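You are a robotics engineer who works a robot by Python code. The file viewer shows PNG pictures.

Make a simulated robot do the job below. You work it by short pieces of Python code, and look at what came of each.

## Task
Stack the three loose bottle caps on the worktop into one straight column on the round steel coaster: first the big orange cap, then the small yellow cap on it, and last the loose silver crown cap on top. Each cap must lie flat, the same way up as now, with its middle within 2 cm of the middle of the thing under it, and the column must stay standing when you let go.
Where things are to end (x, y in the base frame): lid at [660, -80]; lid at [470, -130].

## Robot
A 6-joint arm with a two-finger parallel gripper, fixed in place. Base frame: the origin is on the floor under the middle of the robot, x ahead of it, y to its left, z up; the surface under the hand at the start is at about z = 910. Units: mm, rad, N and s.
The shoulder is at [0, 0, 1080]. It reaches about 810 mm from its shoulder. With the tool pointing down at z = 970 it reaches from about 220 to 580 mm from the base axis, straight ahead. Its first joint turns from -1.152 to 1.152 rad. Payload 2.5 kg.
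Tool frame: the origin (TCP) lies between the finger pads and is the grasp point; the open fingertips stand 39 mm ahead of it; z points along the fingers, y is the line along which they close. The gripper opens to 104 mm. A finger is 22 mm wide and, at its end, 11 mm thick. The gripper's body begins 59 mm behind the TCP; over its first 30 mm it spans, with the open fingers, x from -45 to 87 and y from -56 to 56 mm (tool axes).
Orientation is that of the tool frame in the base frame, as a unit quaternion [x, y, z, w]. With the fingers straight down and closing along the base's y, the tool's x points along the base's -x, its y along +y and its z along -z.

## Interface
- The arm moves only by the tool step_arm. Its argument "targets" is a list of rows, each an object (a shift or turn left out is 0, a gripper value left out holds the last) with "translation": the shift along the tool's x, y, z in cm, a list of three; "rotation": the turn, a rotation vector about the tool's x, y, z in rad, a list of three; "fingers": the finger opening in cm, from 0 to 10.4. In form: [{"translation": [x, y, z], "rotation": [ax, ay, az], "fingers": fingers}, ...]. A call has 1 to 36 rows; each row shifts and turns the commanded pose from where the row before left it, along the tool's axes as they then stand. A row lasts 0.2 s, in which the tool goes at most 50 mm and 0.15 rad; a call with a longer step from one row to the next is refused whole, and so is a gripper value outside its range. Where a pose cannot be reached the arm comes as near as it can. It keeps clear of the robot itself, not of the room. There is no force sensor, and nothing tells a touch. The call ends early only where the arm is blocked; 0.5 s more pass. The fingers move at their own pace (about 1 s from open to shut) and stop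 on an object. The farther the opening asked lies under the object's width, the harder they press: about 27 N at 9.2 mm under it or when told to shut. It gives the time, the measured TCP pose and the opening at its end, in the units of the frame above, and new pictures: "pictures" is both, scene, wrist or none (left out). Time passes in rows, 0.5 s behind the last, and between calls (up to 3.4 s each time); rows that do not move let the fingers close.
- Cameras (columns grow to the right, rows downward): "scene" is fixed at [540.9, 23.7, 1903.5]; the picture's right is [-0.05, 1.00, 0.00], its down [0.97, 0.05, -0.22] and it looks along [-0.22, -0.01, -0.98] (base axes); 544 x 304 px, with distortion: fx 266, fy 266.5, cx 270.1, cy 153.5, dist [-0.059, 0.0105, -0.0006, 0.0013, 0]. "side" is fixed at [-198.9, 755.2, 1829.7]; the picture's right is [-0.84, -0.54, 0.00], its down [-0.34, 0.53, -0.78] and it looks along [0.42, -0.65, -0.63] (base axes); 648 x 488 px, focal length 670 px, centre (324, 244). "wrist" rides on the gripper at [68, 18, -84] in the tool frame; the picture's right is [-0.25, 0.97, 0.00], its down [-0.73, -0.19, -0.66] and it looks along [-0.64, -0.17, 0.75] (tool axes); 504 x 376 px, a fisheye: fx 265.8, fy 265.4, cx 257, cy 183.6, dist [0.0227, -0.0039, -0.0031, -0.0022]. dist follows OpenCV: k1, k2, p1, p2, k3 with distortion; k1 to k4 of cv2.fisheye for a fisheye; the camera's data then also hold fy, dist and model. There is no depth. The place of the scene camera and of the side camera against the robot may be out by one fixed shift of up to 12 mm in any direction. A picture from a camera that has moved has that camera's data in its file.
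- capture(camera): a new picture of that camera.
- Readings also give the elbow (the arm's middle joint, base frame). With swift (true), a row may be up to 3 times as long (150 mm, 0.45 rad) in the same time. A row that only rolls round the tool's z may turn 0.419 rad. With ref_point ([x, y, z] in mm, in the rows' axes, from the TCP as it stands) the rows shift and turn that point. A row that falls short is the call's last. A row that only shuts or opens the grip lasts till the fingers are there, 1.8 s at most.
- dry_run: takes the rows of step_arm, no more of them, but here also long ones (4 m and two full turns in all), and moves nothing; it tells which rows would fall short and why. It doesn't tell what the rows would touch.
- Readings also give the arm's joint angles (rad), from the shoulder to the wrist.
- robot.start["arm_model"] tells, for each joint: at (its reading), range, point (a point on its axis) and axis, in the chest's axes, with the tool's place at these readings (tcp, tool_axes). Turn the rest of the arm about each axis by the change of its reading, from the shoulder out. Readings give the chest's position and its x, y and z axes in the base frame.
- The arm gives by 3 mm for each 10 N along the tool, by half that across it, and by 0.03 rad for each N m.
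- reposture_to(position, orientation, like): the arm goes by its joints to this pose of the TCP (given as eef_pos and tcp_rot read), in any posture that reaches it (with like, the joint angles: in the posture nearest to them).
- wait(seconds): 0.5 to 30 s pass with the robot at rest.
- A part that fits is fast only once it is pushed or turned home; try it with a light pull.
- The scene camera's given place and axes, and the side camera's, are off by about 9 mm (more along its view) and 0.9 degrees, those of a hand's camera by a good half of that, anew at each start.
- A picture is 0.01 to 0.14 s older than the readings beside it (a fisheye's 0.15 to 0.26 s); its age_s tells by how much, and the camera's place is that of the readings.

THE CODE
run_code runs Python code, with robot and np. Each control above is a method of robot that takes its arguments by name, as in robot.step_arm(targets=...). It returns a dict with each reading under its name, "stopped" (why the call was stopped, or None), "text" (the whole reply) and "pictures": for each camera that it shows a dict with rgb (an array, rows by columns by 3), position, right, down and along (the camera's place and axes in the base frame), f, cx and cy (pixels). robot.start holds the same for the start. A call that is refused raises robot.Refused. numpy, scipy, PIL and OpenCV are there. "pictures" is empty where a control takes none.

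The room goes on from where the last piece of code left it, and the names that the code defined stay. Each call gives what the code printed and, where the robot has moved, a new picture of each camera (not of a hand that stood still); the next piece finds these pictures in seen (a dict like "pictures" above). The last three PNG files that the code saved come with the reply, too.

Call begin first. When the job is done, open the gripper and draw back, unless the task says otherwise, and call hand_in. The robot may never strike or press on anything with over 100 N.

Request:
begin()

```text
The code runs in /workdir/runs/start0.
t: 0.0
eef_pos: [349.9, -12.1, 1215.9]
tcp_rot: [0.001, 1.0, -0.001, 0.0]
finger_gap: 103.9
joint angles: [0.035, 0.161, 0.0, 1.426, -0.604, 1.887, -0.637]
elbow: [79.6, -5.4, 1401.1]
chest position: [-0.4, 1.5, 1079.6]
chest axes: [[1.0, 0.0, 0.0], [0.0, 1.0, 0.0], [0.0, 0.0, 1.0]]
at 0 s; pictures: scene, wrist, side
```

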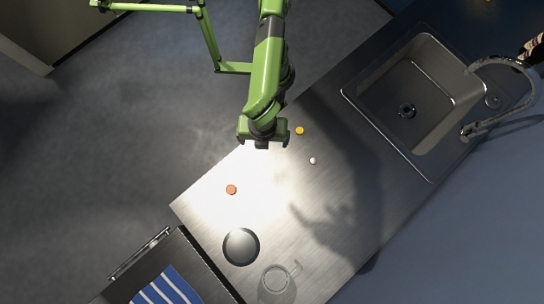

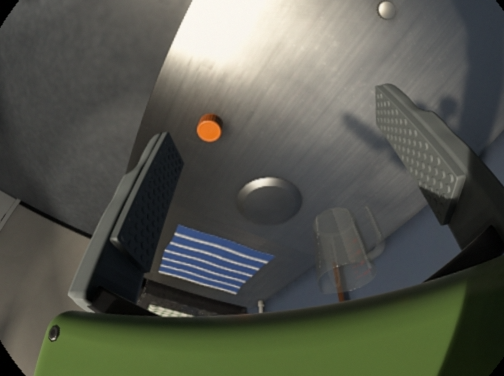

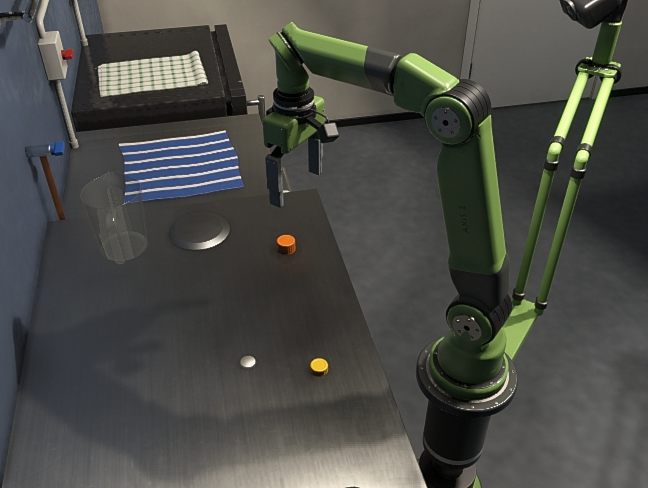

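```python
import numpy as np, cv2
from PIL import Image
print(robot.start.keys())
print(robot.start['arm_model'])
for k,v in robot.start['pictures'].items():
    print(k,{a:b for a,b in v.items() if a!='rgb'})
for k,v in robot.start['pictures'].items():
    im=v['rgb']
    Image.fromarray(cv2.resize(im,None,fx=2.5,fy=2.5,interpolation=cv2.INTER_CUBIC)).save(k+'_big.png')
print(robot.start['text'])
```

```text
dict_keys(['stopped', 'text', 't', 'eef_pos', 'tcp_rot', 'finger_gap', 'joint angles', 'elbow', 'chest position', 'chest axes', 'pictures', 'arm_model'])
{'at': [0.03491, 0.16109, 0.0, 1.42663, -0.60353, 1.88618, -0.63792], 'range': [[-1.11701, 1.11701], [-1.46608, 2.05949], [0.0, 0.0], [0.03491, 2.56563], [-2.86234, 2.86234], [-2.86234, 2.86234], [-3.00197, 3.00197]], 'point': [[0.0, 0.0, -115.0], [0.0, 0.0, 0.0], [15.9, -0.6, 97.7], [79.9, -2.8, 321.3], [166.7, -5.8, 347.2], [350.2, -12.2, 344.1], [350.2, -12.2, 280.1]], 'axis': [[0.0, 0.0, -1.0], [0.0348, 0.9994, 0.0], [0.0, 0.0, 0.0], [0.0348, 0.9994, 0.0], [0.9992, -0.0348, -0.017], [0.5163, 0.6954, -0.4999], [0.0006, -0.0001, -1.0]], 'slides': [False, False, False, False, False, False, False], 'tcp': [350.3, -12.2, 135.6], 'tool_axes': [[-1.0, 0.0005, -0.0006], [0.0005, 1.0, -0.0001], [0.0006, -0.0001, -1.0]]}
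scene {'position': array([ 540.9,   23.7, 1903.5]), 'right': array([-0.0546,  0.9985,  0.    ]), 'down': array([ 0.9737,  0.0532, -0.2215]), 'along': array([-0.2211, -0.0121, -0.9752]), 'f': 266.0, 'cx': 270.1, 'cy': 153.5, 'fy': 266.5, 'dist': array([-0.059 ,  0.0105, -0.0006,  0.0013,  0.    ]), 'model': 'radial', 'age_s': 0.029}
wrist {'position': array([ 281.1,    5.7, 1297.5]), 'right': array([2.530e-01, 9.675e-01, 7.000e-04]), 'down': array([ 0.7297, -0.1913,  0.6566]), 'along': array([ 0.6353, -0.1656, -0.7543]), 'f': 265.8, 'cx': 257.0, 'cy': 183.6, 'fy': 265.4, 'dist': array([ 0.0227, -0.0039, -0.0031, -0.0022]), 'model': 'fisheye', 'age_s': 0.171}
side {'position': array([-198.9,  755.2, 1829.7]), 'right': array([-0.8387, -0.5447,  0.    ]), 'down': array([-0.3432,  0.5285, -0.7765]), 'along': array([ 0.4229, -0.6512, -0.6302]), 'f': 670.4, 'cx': 324.0, 'cy': 244.0, 'age_s': 0.043}
t: 0.0
eef_pos: [349.9, -12.1, 1215.9]
tcp_rot: [0.001, 1.0, -0.001, 0.0]
finger_gap: 103.9
joint angles: [0.035, 0.161, 0.0, 1.426, -0.604, 1.887, -0.637]
elbow: [79.6, -5.4, 1401.1]
chest position: [-0.4, 1.5, 1079.6]
chest axes: [[1.0, 0.0, 0.0], [0.0, 1.0, 0.0], [0.0, 0.0, 1.0]]
at 0 s; pictures: scene_big.png, wrist_big.png, side_big.png
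```

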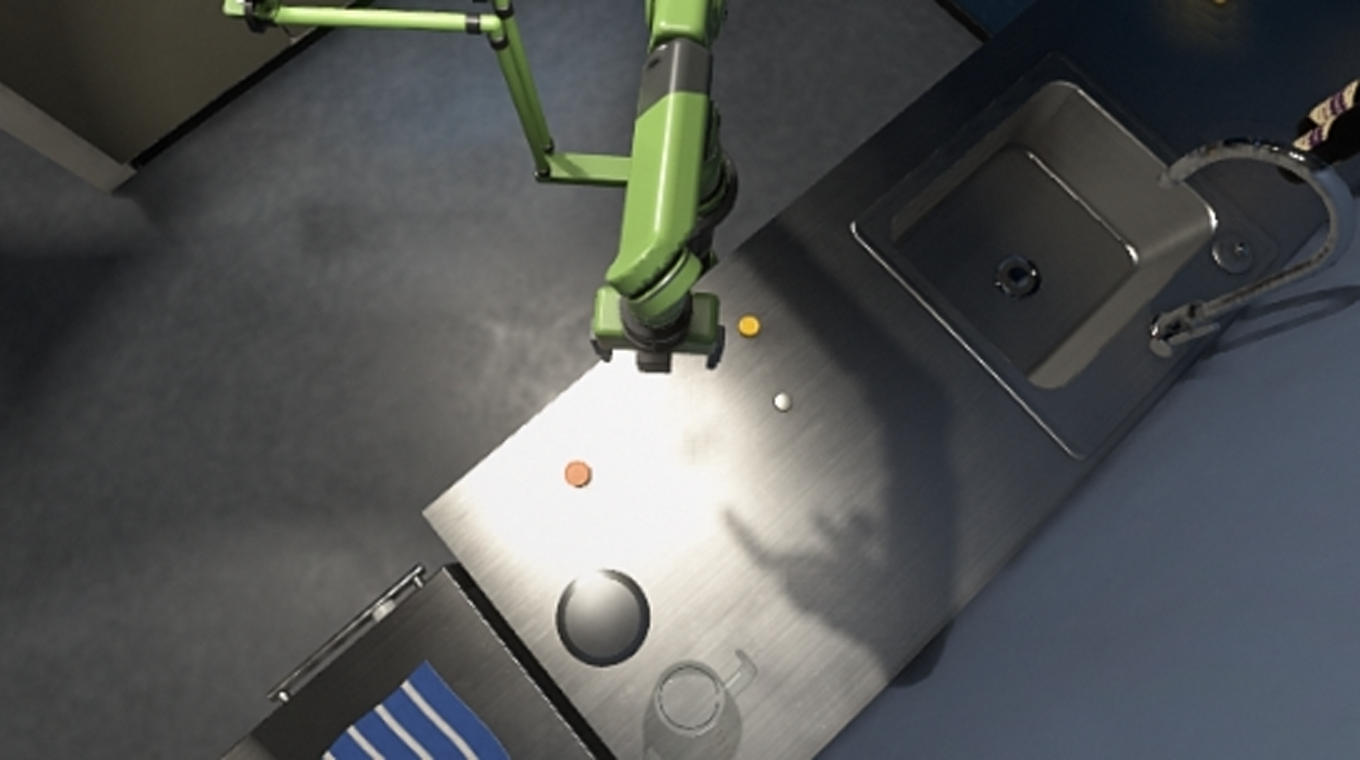

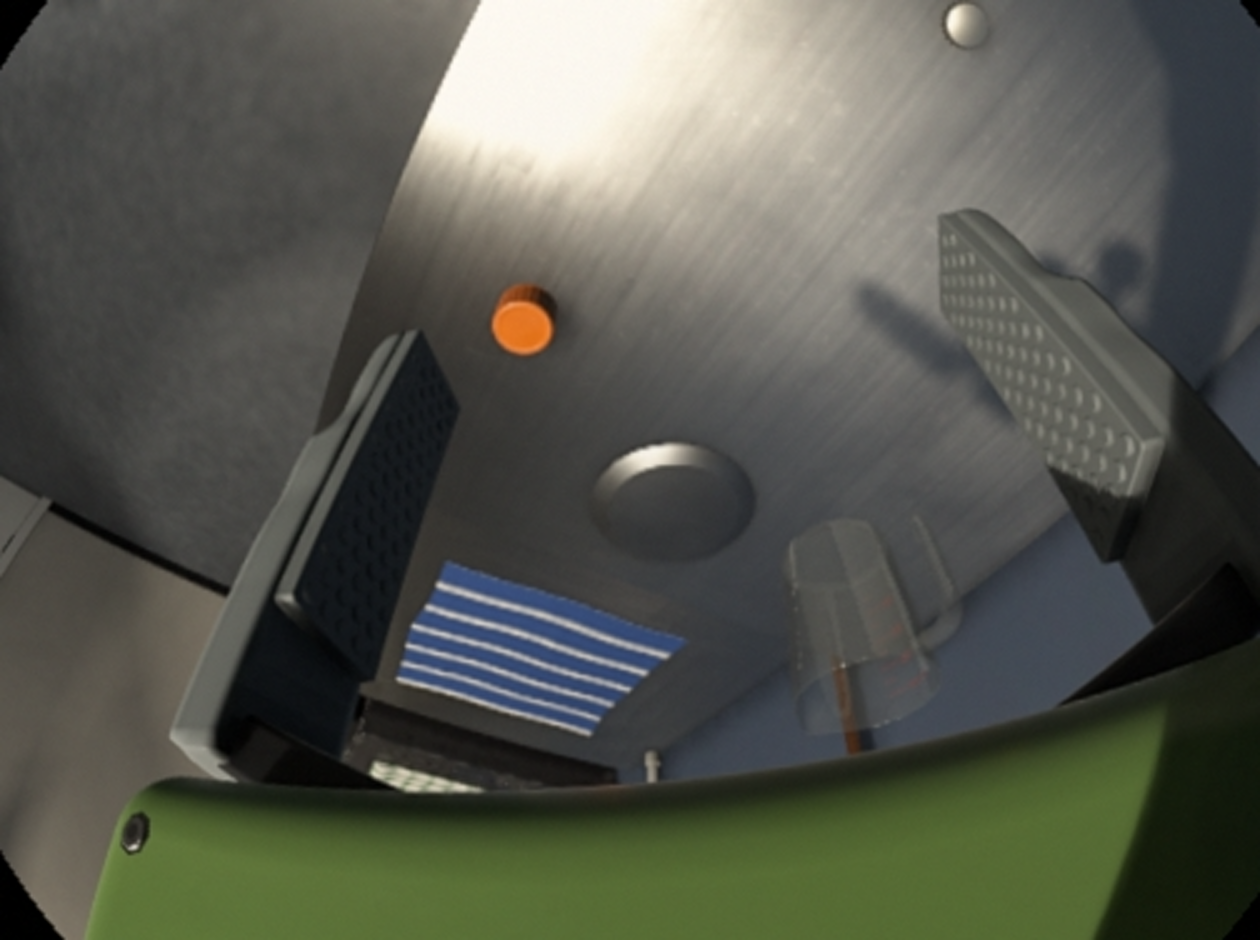

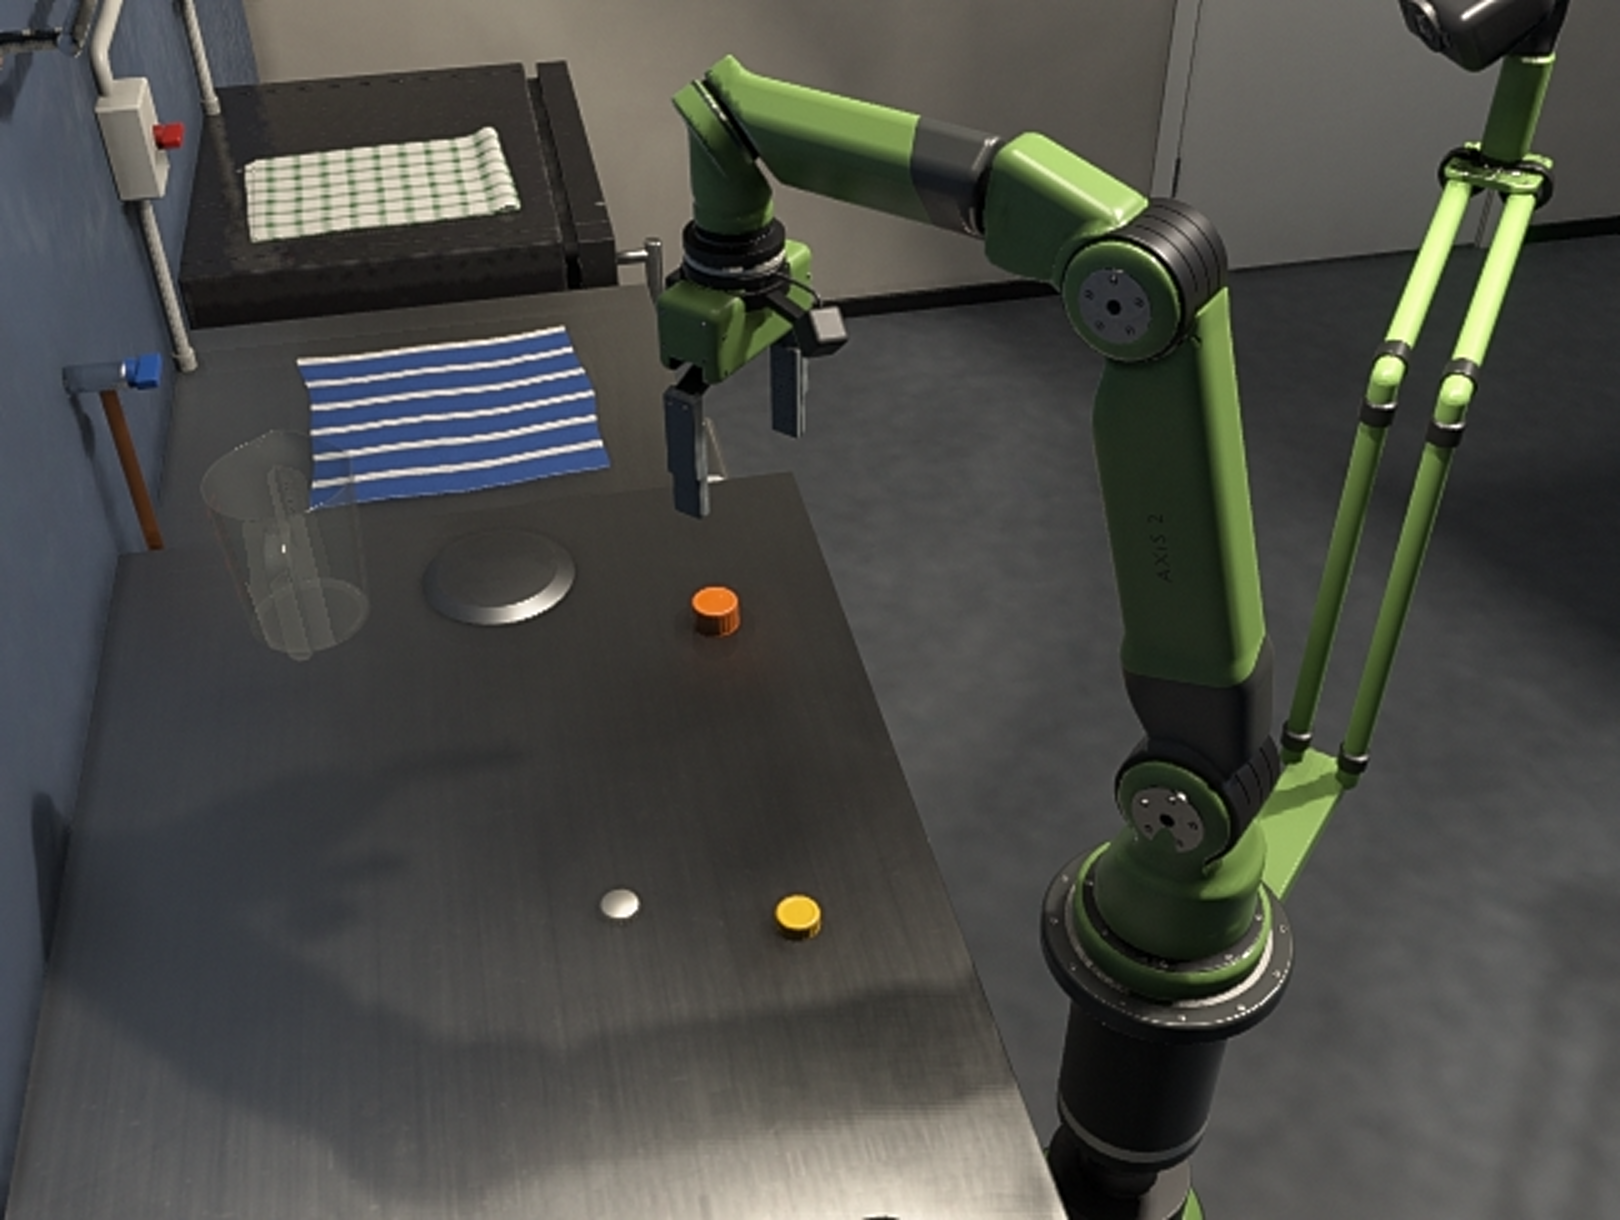

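```python
from scipy.spatial.transform import Rotation as R
def ray(p,u,v):
    K=np.array([[p['f'],0,p['cx']],[0,p.get('fy',p['f']),p['cy']],[0,0,1.]])
    pt=np.array([[[u,v]]],float)
    m=p.get('model')
    if m=='fisheye': x,y=cv2.fisheye.undistortPoints(pt,K,np.array(p['dist'],float))[0,0]
    elif m=='radial': x,y=cv2.undistortPoints(pt,K,np.array(p['dist'],float))[0,0]
    else: x,y=(u-p['cx'])/p['f'],(v-p['cy'])/p['f']
    d=x*np.array(p['right'])+y*np.array(p['down'])+np.array(p['along'])
    return np.array(p['position'],float),d/np.linalg.norm(d)
def onz(p,u,v,z):
    o,d=ray(p,u,v); return o+d*(z-o[2])/d[2]
def proj(p,P):
    P=np.atleast_2d(P).astype(float)-p['position']
    C=np.stack([P@p['right'],P@p['down'],P@p['along']],1)
    K=np.array([[p['f'],0,p['cx']],[0,p.get('fy',p['f']),p['cy']],[0,0,1.]])
    m=p.get('model')
    if m=='fisheye':
        r=np.hypot(C[:,0],C[:,1]); th=np.arctan2(r,C[:,2]); k=p['dist']
        td=th*(1+k[0]*th**2+k[1]*th**4+k[2]*th**6+k[3]*th**8)
        s=td/np.maximum(r,1e-9)
        return np.stack([K[0,0]*C[:,0]*s+K[0,2],K[1,1]*C[:,1]*s+K[1,2]],1)
    d=np.array(p['dist'],float) if m=='radial' else np.zeros(5)
    return cv2.projectPoints(C,np.zeros(3),np.zeros(3),K,d)[0][:,0]
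def tri(rays):
    A=np.zeros((3,3));b=np.zeros(3)
    for o,d in rays:
        M=np.eye(3)-np.outer(d,d);A+=M;b+=M@o
    X=np.linalg.solve(A,b)
    return X,[float(np.linalg.norm((np.eye(3)-np.outer(d,d))@(X-o))) for o,d in rays]
P0=robot.start['pictures']
def b2(u,v,s=2.5): return ((u+.5)/s-.5,(v+.5)/s-.5)
obs={'orange':dict(scene=(577,474),wrist=(523,327),side=(715,601)),
'yellow':dict(scene=(749,326),side=(798,911)),
'silver':dict(scene=(782,401),wrist=(966,24),side=(619,903)),
'coaster':dict(scene=(603,617),wrist=(673,510),side=(498,570)),
'jugbase':dict(scene=(690,697),wrist=(835,553),side=(308,614))}
np.set_printoptions(precision=1,suppress=True)
for n,o in obs.items():
    rs=[ray(P0[c],*b2(*uv)) for c,uv in o.items()]
    print(n,tri(rs))
    for c,uv in o.items(): print('   ',c,onz(P0[c],*b2(*uv),920))
def crop(im,c,h,s,name):
    u,v=int(c[0]),int(c[1])
    u0,v0=max(u-h,0),max(v-h,0)
    x=im[v0:v+h,u0:u+h]
    x=cv2.resize(x,None,fx=s,fy=s,interpolation=cv2.INTER_CUBIC)
    if name: Image.fromarray(x).save(name)
    return x
crop(P0['side']['rgb'],(190,235),120,5,'a.png')
crop(P0['side']['rgb'],(283,365),60,8,'b.png')
```

```text
orange (array([ 461.6, -119.9,  946.9]), [3.394607373626545, 7.610360073646944, 5.331081239361479])
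    scene [ 460.9 -127.1  920. ]
    wrist [ 467.6 -124.1  920. ]
    side [ 488.5 -150.8  920. ]
yellow (array([226. , 117.2, 941.1]), [0.07615338252707388, 0.0761533825271972])
    scene [219.2 119.3 920. ]
    side [236. 102. 920.]
silver (array([335.7, 172.4, 932.2]), [2.1217549724601383, 4.3315114742915295, 3.262075600580192])
    scene [334.7 172.7 920. ]
    wrist [333.  178.1 920. ]
    side [346.5 165.  920. ]
coaster (array([659.4, -70.1, 927.4]), [2.65082033505703, 7.3630372425510275, 6.646130691132113])
    scene [660.2 -73.5 920. ]
    wrist [657.3 -67.6 920. ]
    side [675.7 -81.7 920. ]
jugbase (array([760.8,  58. , 919.5]), [3.204390213039502, 7.625803781552753, 7.597912277643519])
    scene [760.   54.8 920. ]
    wrist [749.1  60.2 920. ]
    side [771.4  54.2 920. ]
at 0 s; pictures: a.png, b.png
```

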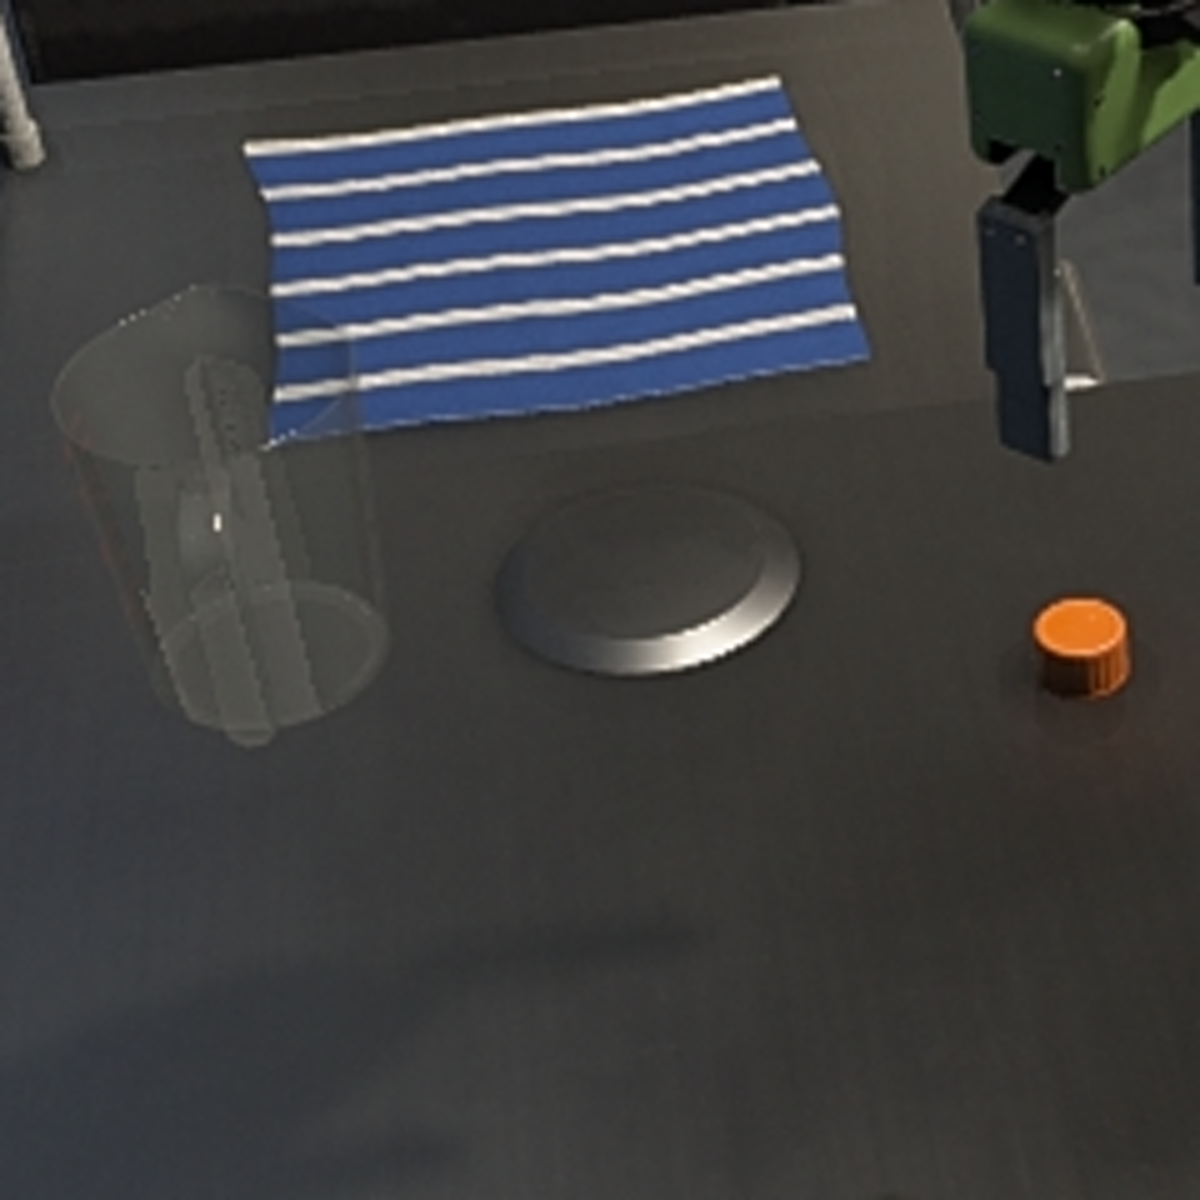

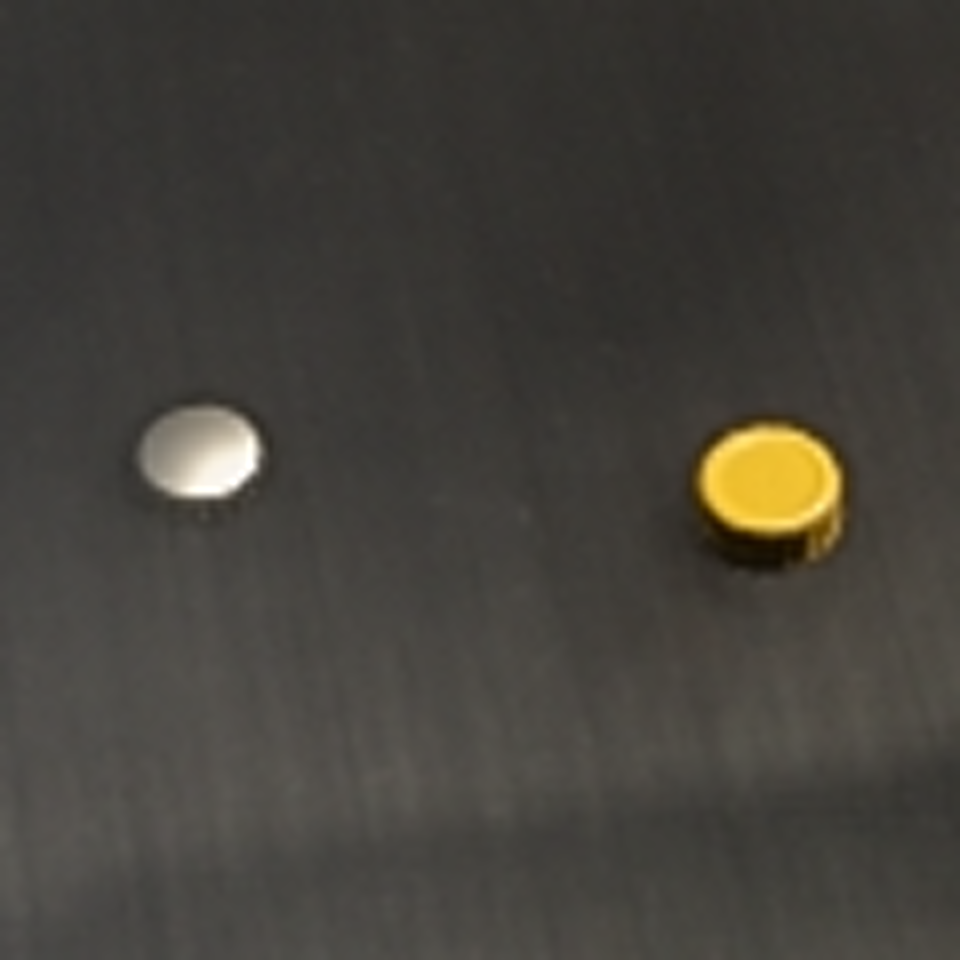

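```python
def ori(yaw,tilt):
    # yaw: heading of the lean about base z, tilt: fingers lean outward
    R0=np.array([[-1,0,0],[0,1,0],[0,0,-1.]])
    return R.from_euler('z',yaw)*R.from_euler('y',-tilt)*R.from_matrix(R0)
cmd={'p':np.array(robot.start['eef_pos'],float),'R':R.from_quat(robot.start['tcp_rot'])}
def rows_to(p0,R0,p1,R1,step=30,astep=0.1,n=None,fingers=None):
    p1=np.array(p1,float)
    rv=(R0.inv()*R1).as_rotvec()
    if n is None: n=max(1,int(np.ceil(max(np.linalg.norm(p1-p0)/step,np.linalg.norm(rv)/astep))))
    rows=[];Rc=R0
    for i in range(n):
        t=Rc.inv().apply((p1-p0)/n)/10
        r={'translation':[float(a) for a in t],'rotation':[float(a) for a in rv/n]}
        if fingers is not None: r['fingers']=fingers
        rows.append(r);Rc=Rc*R.from_rotvec(rv/n)
    return rows
print(ori(0,0.4).as_matrix().round(2))
yawc=np.arctan2(-78,660)
for tilt in [0,10,15,20,25,30,35]:
    for z in [920,960,1000]:
        Rt=ori(yawc,np.radians(tilt))
        tip=np.array([660,-78,z]); tcp=tip-Rt.apply([0,0,35])
        r=robot.dry_run(targets=rows_to(cmd['p'],cmd['R'],tcp,Rt,n=1))
        print(tilt,z,r['text'][:300])
```

```text
[[-0.9  0.   0.4]
 [ 0.   1.   0. ]
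 [-0.4  0.  -0.9]]
0 920 would fall short: row 1 (row 1: the arm is stretched; short by 106.0 mm and 0.017 rad; no clear posture reaches the last pose from here)
0 960 would fall short: row 1 (row 1: the arm is stretched; short by 114.0 mm and 0.035 rad; no clear posture reaches the last pose from here)
0 1000 would fall short: row 1 (row 1: the arm is stretched; short by 122.0 mm and 0.035 rad; no clear posture reaches the last pose from here)
10 920 would fall short: row 1 (row 1: the arm is stretched; short by 43.0 mm and 0.017 rad; no clear posture reaches the last pose from here; it does with the tool turned by [-0.052, -0.524, 0.0] rad about the base axes)
10 960 would fall short: row 1 (row 1: the arm is stretched; short by 55.0 mm and 0.017 rad; no clear posture reaches the last pose from here; it does with the tool turned by [-0.052, -0.524, 0.0] rad about the base axes)
10 1000 would fall short: row 1 (row 1: the arm is stretched; short by 68.0 mm and 0.035 rad; no clear posture reaches the last pose from here; it does with the tool turned by [-0.052, -0.524, 0.0] rad about the base axes)
15 920 would fall short: row 1 (row 1: the arm is stretched; short by 6.0 mm and 0.0 rad; no clear posture reaches the last pose from here; it does with the tool turned by [-0.035, -0.262, 0.0] rad about the base axes)
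15 960 would fall short: row 1 (row 1: the arm is stretched; short by 18.0 mm and 0.017 rad; no clear posture reaches the last pose from here; it does with the tool turned by [-0.035, -0.262, 0.0] rad about the base axes)
15 1000 would fall short: row 1 (row 1: the arm is stretched; short by 34.0 mm and 0.017 rad; no clear posture reaches the last pose from here; it does with the tool turned by [0.314, -0.401, 0.087] rad about the base axes)
20 920 every row is in reach
20 960 every row is in reach
20 1000 every row is in reach
25 920 every row is in reach
25 960 every row is in reach
25 1000 every row is in reach
30 920 every row is in reach
30 960 every row is in reach
30 1000 every row is in reach
35 920 every row is in reach
35 960 every row is in reach
35 1000 every row is in reach
at 0 s; pictures: scene, wrist, side
```

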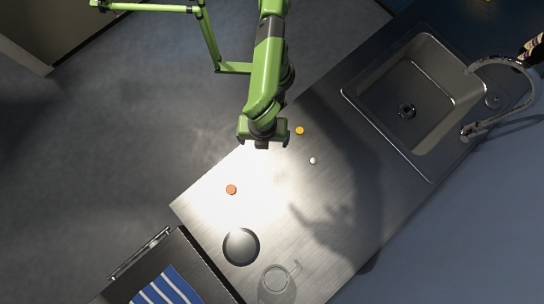

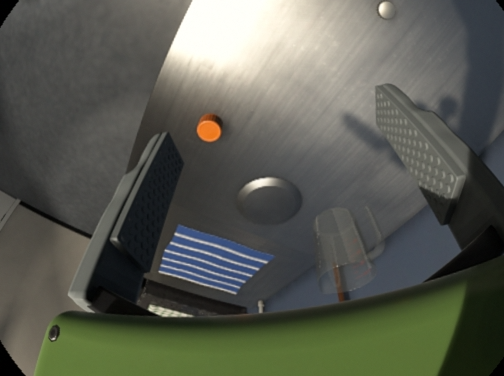

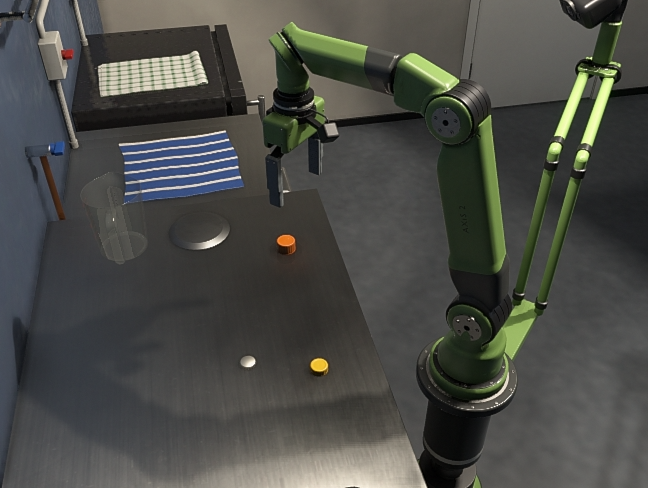

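```python
LOG=[]
def rec(r,tag=''):
    global last
    last=r
    LOG.append(dict(tag=tag,r=r,cp=cmd['p'].copy(),cR=cmd['R']))
    Rm=R.from_quat(r['tcp_rot'])
    print(tag,'t',r['t'],'pos',r['eef_pos'],'err',np.array(r['eef_pos'])-cmd['p'],'rerr(mrad)',(Rm*cmd['R'].inv()).as_rotvec()*1000,'gap',r['finger_gap'],'stopped',r['stopped'])
    return r
def grip(g,pictures='both',tag='grip',extra=2):
    return rec(robot.step_arm(targets=[{'fingers':g/10}]+[{}]*extra,pictures=pictures),tag)
def move(p,Rn=None,step=25,astep=0.08,n=None,pictures='both',tag='move',settle=1,fingers=None):
    Rn=cmd['R'] if Rn is None else Rn
    rows=rows_to(cmd['p'],cmd['R'],p,Rn,step,astep,n,fingers)+[{}]*settle
    assert len(rows)<=36
    d=robot.dry_run(targets=rows)
    assert 'every row is in reach' in d['text'],d['text']
    r=robot.step_arm(targets=rows,pictures=pictures)
    cmd['p']=np.array(p,float);cmd['R']=Rn
    rec(r,tag)
    assert r['stopped'] is None,r['text']
    return r
G={}
ims=[];ims2=[]
for g in [104,70,45,30,0]:
    r=grip(g); G[g]=r
    s=robot.capture(camera='side')
    G[g]['side']=s['pictures']['side']
    print(r['pictures']['wrist']['position'])
    ims.append(crop(s['pictures']['side']['rgb'],(295,175),50,4,None))
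    ims2.append(r['pictures']['wrist']['rgb'])
Image.fromarray(np.vstack([np.hstack(ims[:3]),np.hstack(ims[2:])])).save('a.png')
Image.fromarray(np.vstack([np.hstack(ims2[:3]),np.hstack(ims2[2:])])).save('b.png')
print(r['text'])
```

```text
grip t 0.8 pos [349.9, -12.1, 1215.9] err [0. 0. 0.] rerr(mrad) [0. 0. 0.] gap 103.9 stopped None
[ 281.1    5.7 1297.5]
grip t 1.9 pos [349.9, -12.1, 1215.9] err [0. 0. 0.] rerr(mrad) [0. 0. 0.] gap 70.0 stopped None
[ 281.1    5.7 1297.5]
grip t 3.0 pos [349.9, -12.1, 1215.9] err [0. 0. 0.] rerr(mrad) [0. 0. 0.] gap 44.6 stopped None
[ 281.1    5.7 1297.5]
grip t 4.0 pos [349.9, -12.1, 1215.9] err [0. 0. 0.] rerr(mrad) [0. 0. 0.] gap 29.9 stopped None
[ 281.1    5.7 1297.5]
grip t 5.2 pos [349.9, -12.1, 1215.9] err [0. 0. 0.] rerr(mrad) [0. 0. 0.] gap 0.2 stopped None
[ 281.1    5.7 1297.5]
t: 5.2
eef_pos: [349.9, -12.1, 1215.9]
tcp_rot: [0.001, 1.0, -0.001, 0.0]
finger_gap: 0.2
joint angles: [0.035, 0.161, 0.0, 1.426, -0.604, 1.887, -0.639]
elbow: [79.6, -5.4, 1401.1]
joints allow a turn about the tool's z of: [3.491, -2.269]
chest position: [-0.4, 1.5, 1079.6]
chest axes: [[1.0, 0.0, 0.0], [0.0, 1.0, 0.0], [0.0, 0.0, 1.0]]
at 5 s; pictures: scene, wrist, side, a.png, b.png
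```

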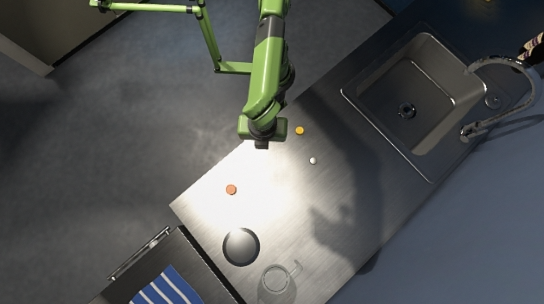

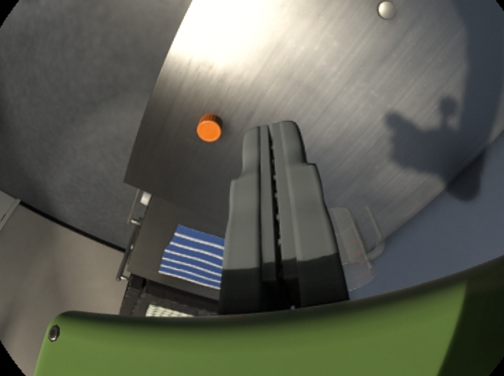

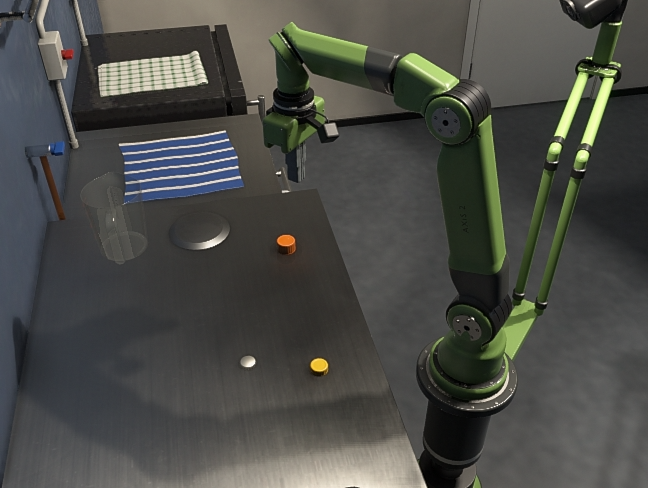

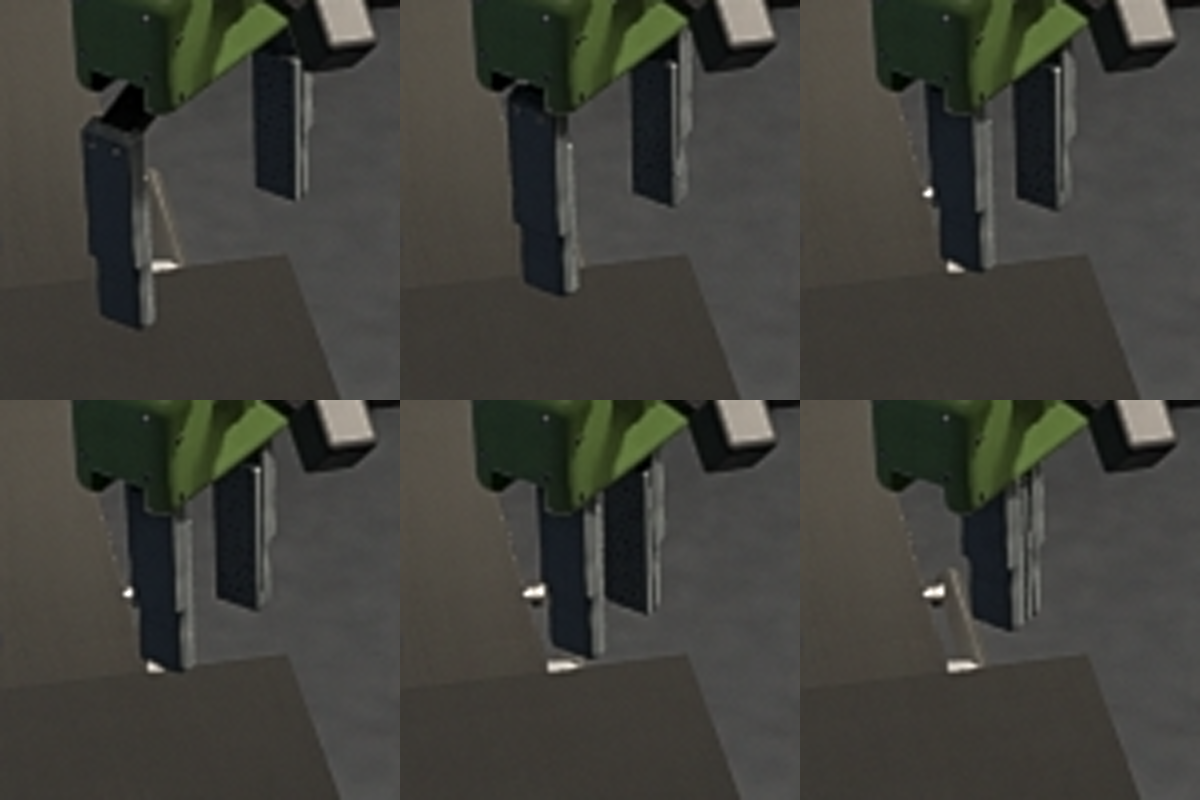

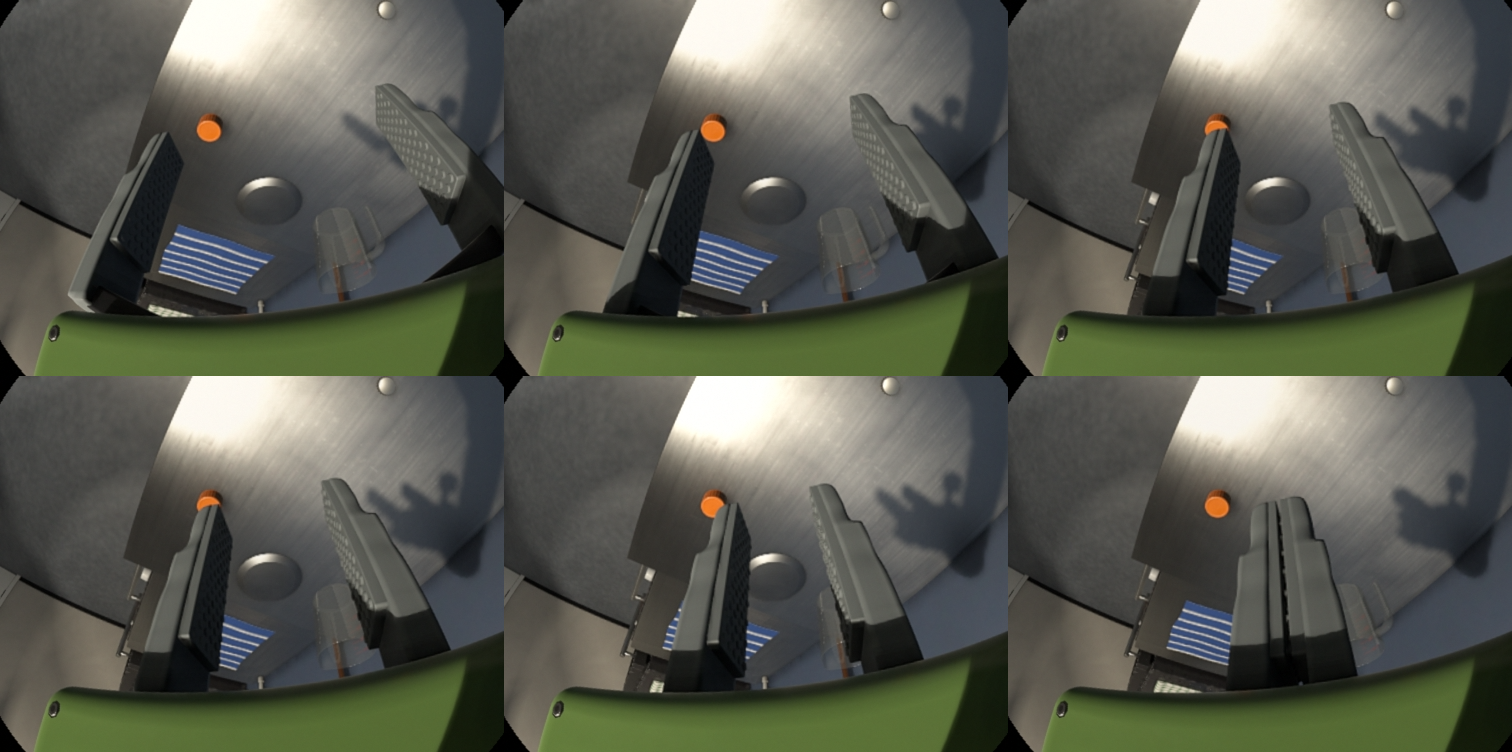

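```python
def gridcrop(im,u0,v0,u1,v1,s,step=10,gamma=1.0):
    x=im[v0:v1,u0:u1].astype(float)/255
    x=(x**gamma*255).astype(np.uint8)
    x=cv2.resize(x,None,fx=s,fy=s,interpolation=cv2.INTER_CUBIC).copy()
    for u in range((u0//step+1)*step,u1,step):
        X=int((u-u0+.5)*s); cv2.line(x,(X,0),(X,8),(255,0,0),1); cv2.putText(x,str(u),(X-12,20),0,0.35,(255,255,0),1)
        for v in range((v0//step+1)*step,v1,step):
            cv2.circle(x,(X,int((v-v0+.5)*s)),1,(255,0,0),-1)
    for v in range((v0//step+1)*step,v1,step):
        Y=int((v-v0+.5)*s); cv2.line(x,(0,Y),(8,Y),(255,0,0),1); cv2.putText(x,str(v),(10,Y+4),0,0.35,(255,255,0),1)
    return x
o=[gridcrop(G[g]['pictures']['wrist']['rgb'],140,70,420,180,5,gamma=.7) for g in G]
Image.fromarray(np.vstack(o[:2])).save('a.png');Image.fromarray(np.vstack(o[2:4])).save('b.png');Image.fromarray(o[4]).save('c.png')
```

```text
at 5 s; pictures: a.png, b.png, c.png
```

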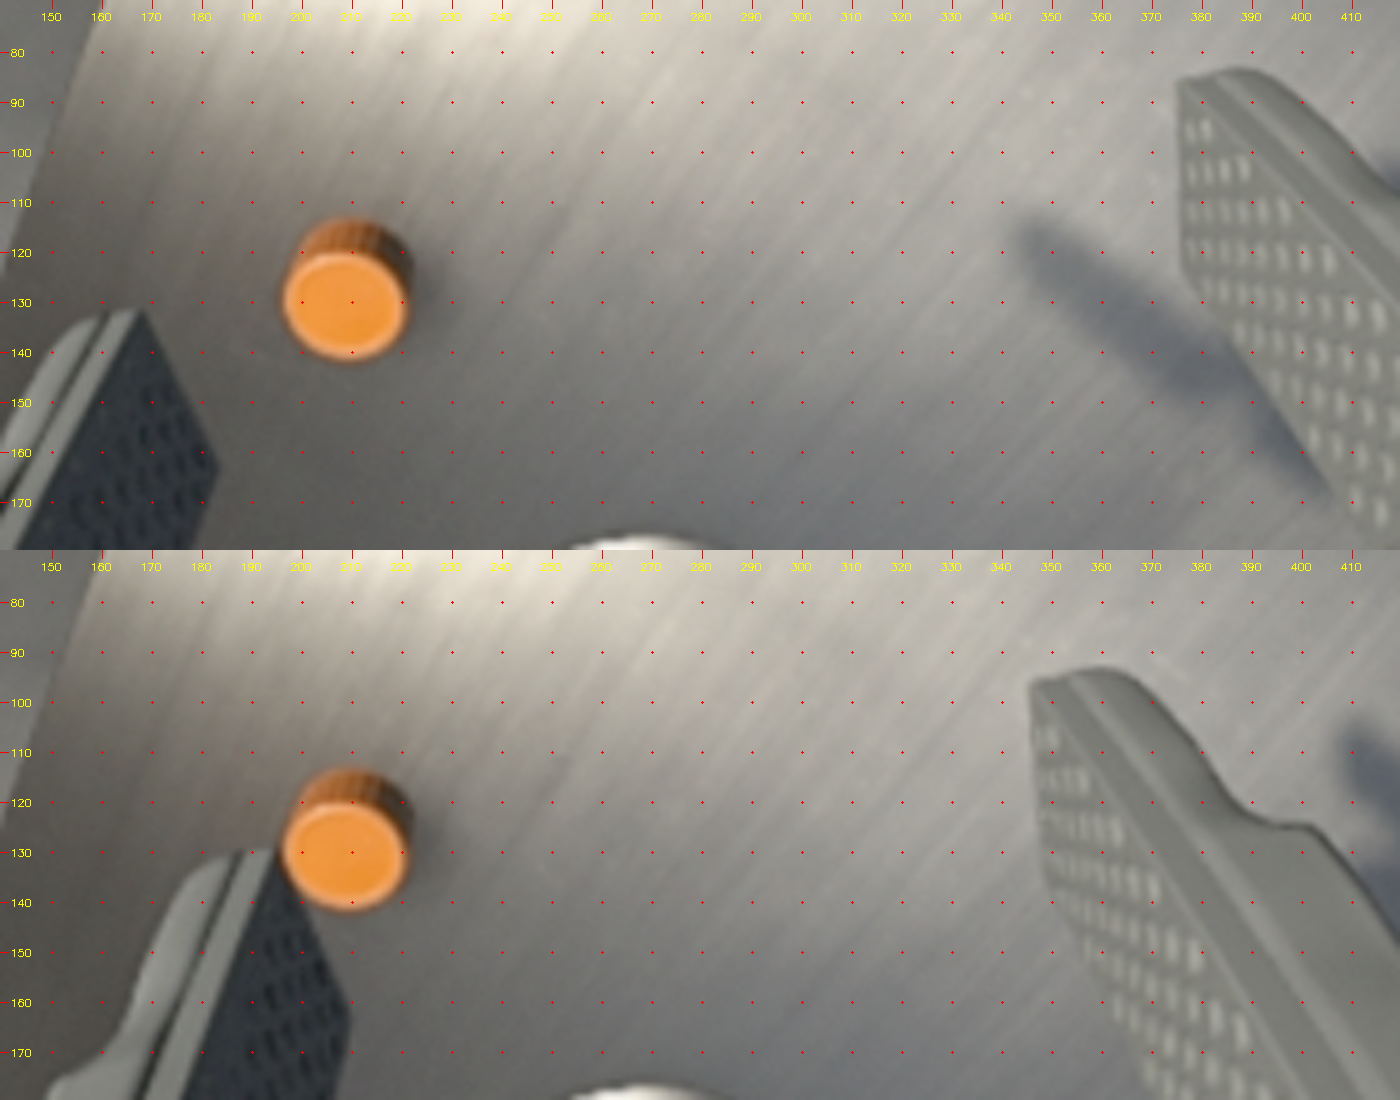

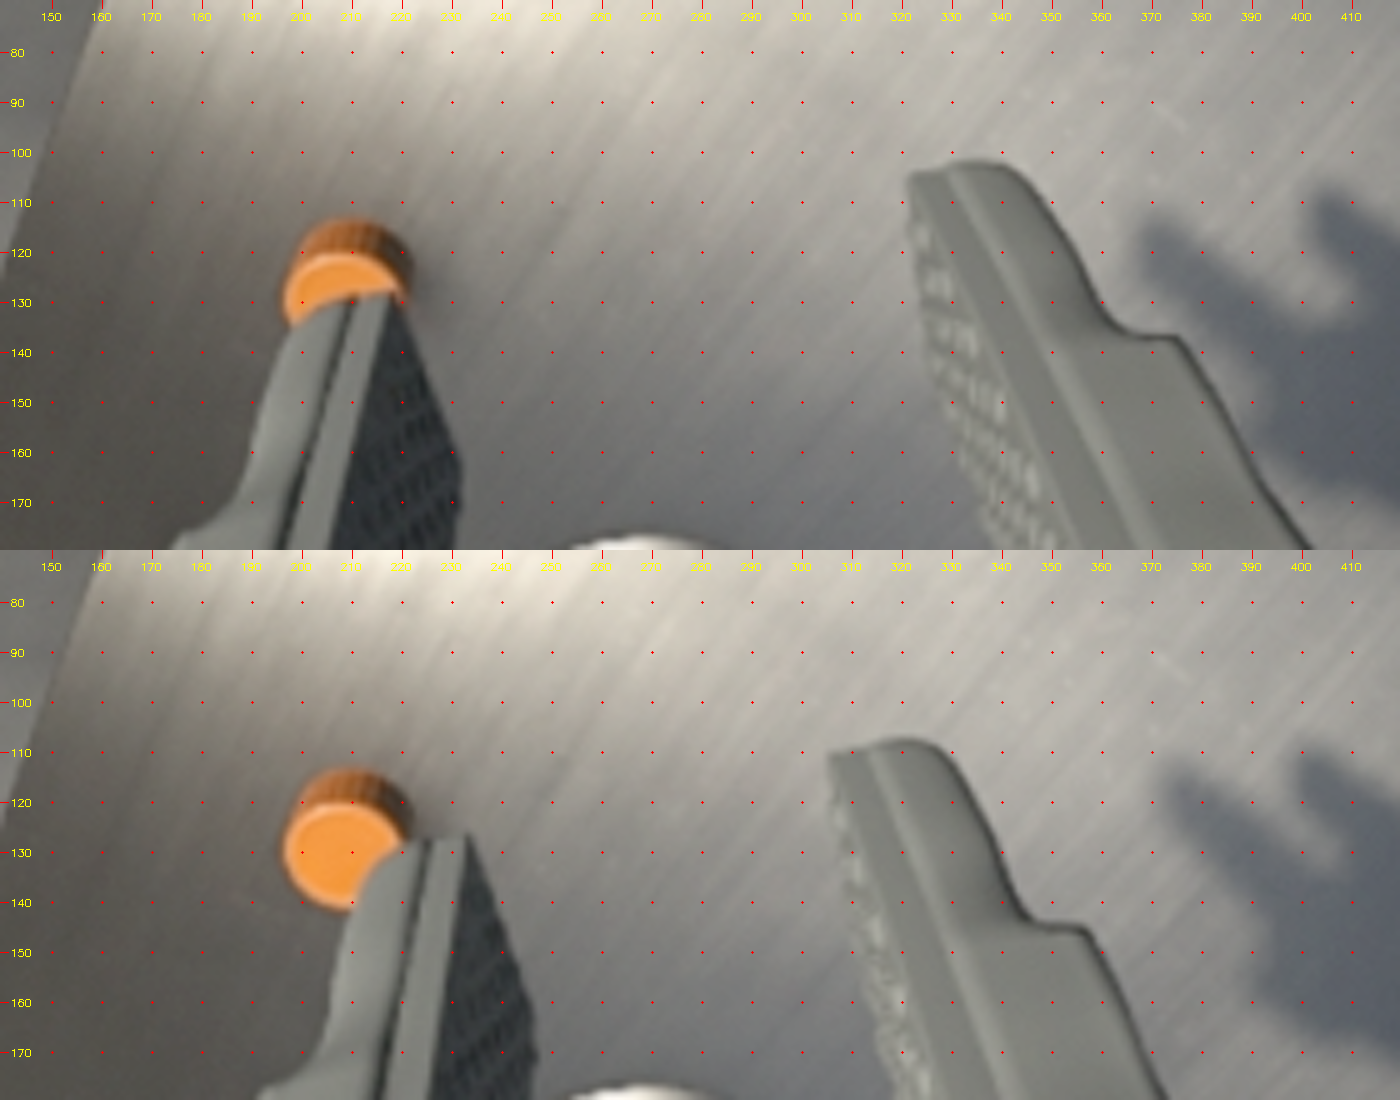

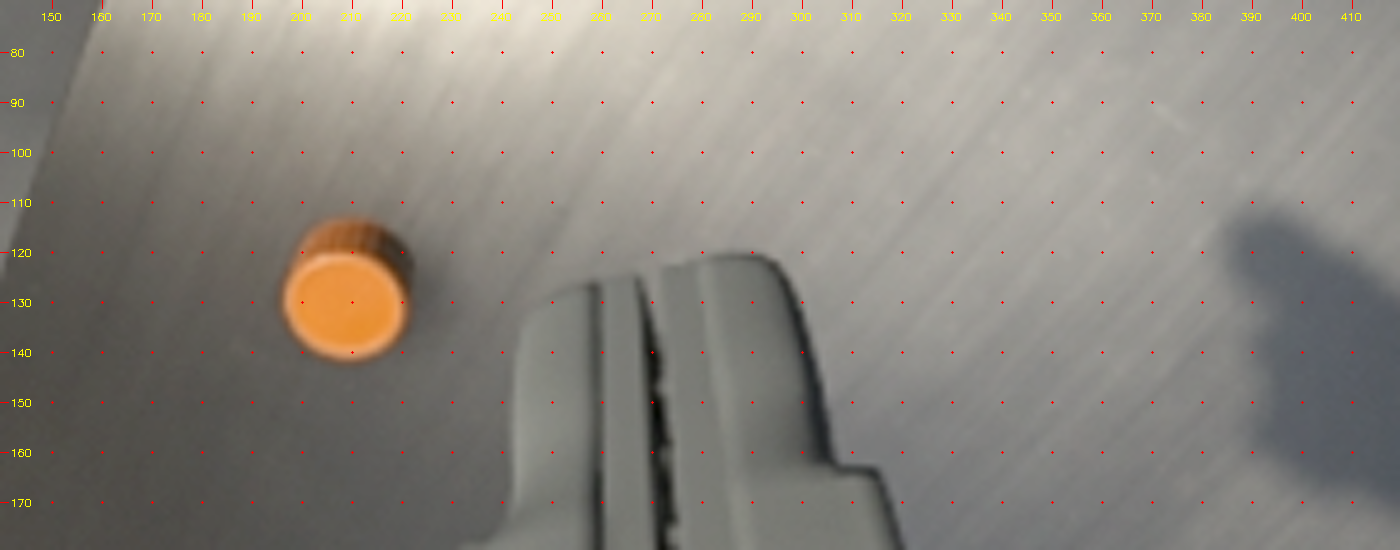

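```python
from scipy.optimize import least_squares
pw=P0['wrist']; Rt0=R.from_quat(robot.start['tcp_rot']); pt0=np.array(robot.start['eef_pos'])
camT0=Rt0.inv().apply(pw['position']-pt0)
camR0=Rt0.inv()*R.from_matrix(np.stack([pw['right'],pw['down'],pw['along']],1))
print(camT0,np.array2string(camR0.as_matrix().T,precision=3))
FO=[(103.9,-1,1,168,131.2),(103.9,-1,-1,183.5,163),(103.9,1,1,375,85.7),(103.9,1,-1,376,124),
(70,-1,1,195,129.3),(70,-1,-1,210,162),(70,1,1,345.5,96.3),(70,1,-1,348.5,136),
(44.6,-1,1,218,127.8),(44.6,-1,-1,232,163),(44.6,1,1,321.3,104.7),
(29.9,-1,1,233,126.8),(29.9,-1,-1,246.5,163),(29.9,1,1,305.3,110.7),(0.2,-1,1,267.5,124.5),(0.2,1,1,271.5,123.3)]
def mkcam(T,Rc):
    M=Rc.as_matrix(); d=dict(pw); d.pop('rgb'); d.update(position=T,right=M[:,0],down=M[:,1],along=M[:,2]); return d
gs=[103.9,70,44.6,29.9,0.2]
def fres(x):
    c=mkcam(camT0+x[:3],camR0*R.from_rotvec(x[3:6]/1000))
    zs=dict(zip(gs,[39,*x[6:10]])); w=x[10]; e=x[11]
    res=[]
    for g,sy,sx,u,v in FO:
        res+=list((proj(c,[sx*w,sy*(g/2+e),zs[g]])[0]-[u,v])/0.6)
    return np.array(res+list(x[:3]/3)+list(x[3:6]/6)+[(w-11)/0.7,e/1])
s=least_squares(fres,np.r_[np.zeros(6),30,25,22,20,11,0]);print(s.x,np.abs(s.fun).max(),np.sqrt(np.diag(np.linalg.inv(s.jac.T@s.jac))))
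for n,(x,y) in dict(o=(468,-127),y=(222,119),s=(334,175)).items():
  for tilt in [0,10,20,23]:
    out=[]
    for z in [912,960,1020]:
        Rt=ori(np.arctan2(y,x),np.radians(tilt))
        tcp=np.array([x,y,z])-Rt.apply([0,0,25])
        out.append(robot.dry_run(targets=rows_to(cmd['p'],cmd['R'],tcp,Rt,n=1))['text'][:140])
    print(n,tilt,out)
```

```text
[ 68.8  17.5 -81.6] [[-0.251  0.968 -0.003]
 [-0.73  -0.191 -0.656]
 [-0.636 -0.163  0.755]]
[-5.9 -9.   4.3 -3.2 -2.1 -6.7 32.9 28.3 25.8 20.7 10.6  1. ] 3.0133567477703624 [0.7 0.5 0.6 5.5 3.8 2.3 0.4 0.4 0.4 0.5 0.1 0.1]
o 0 ['every row is in reach', 'every row is in reach', 'every row is in reach']
o 10 ['every row is in reach', 'every row is in reach', 'every row is in reach']
o 20 ['every row is in reach', 'every row is in reach', 'every row is in reach']
o 23 ['every row is in reach', 'every row is in reach', 'every row is in reach']
y 0 ['every row is in reach', 'every row is in reach', 'every row is in reach']
y 10 ['would fall short: row 1 (row 1: joint 3 at its end (1 is at the shoulder); short by 19.0 mm and 0.035 rad; no clear posture reaches the last', 'every row is in reach', 'every row is in reach']
y 20 ['would fall short: row 1 (row 1: joint 3 at its end (1 is at the shoulder); short by 68.0 mm and 0.122 rad; no clear posture reaches the last', 'would fall short: row 1 (row 1: joint 3 at its end (1 is at the shoulder); short by 38.0 mm and 0.07 rad; no clear posture reaches the last ', 'every row is in reach']
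y 23 ['would fall short: row 1 (row 1: joint 3 at its end (1 is at the shoulder); short by 79.0 mm and 0.14 rad; no clear posture reaches the last ', 'would fall short: row 1 (row 1: joint 3 at its end (1 is at the shoulder); short by 49.0 mm and 0.105 rad; no clear posture reaches the last', 'would fall short: row 1 (row 1: joint 3 at its end (1 is at the shoulder); short by 8.0 mm and 0.017 rad; no clear posture reaches the last ']
s 0 ['every row is in reach', 'every row is in reach', 'every row is in reach']
s 10 ['every row is in reach', 'every row is in reach', 'every row is in reach']
s 20 ['every row is in reach', 'every row is in reach', 'every row is in reach']
s 23 ['every row is in reach', 'every row is in reach', 'every row is in reach']
at 5 s; pictures: scene, wrist, side
```

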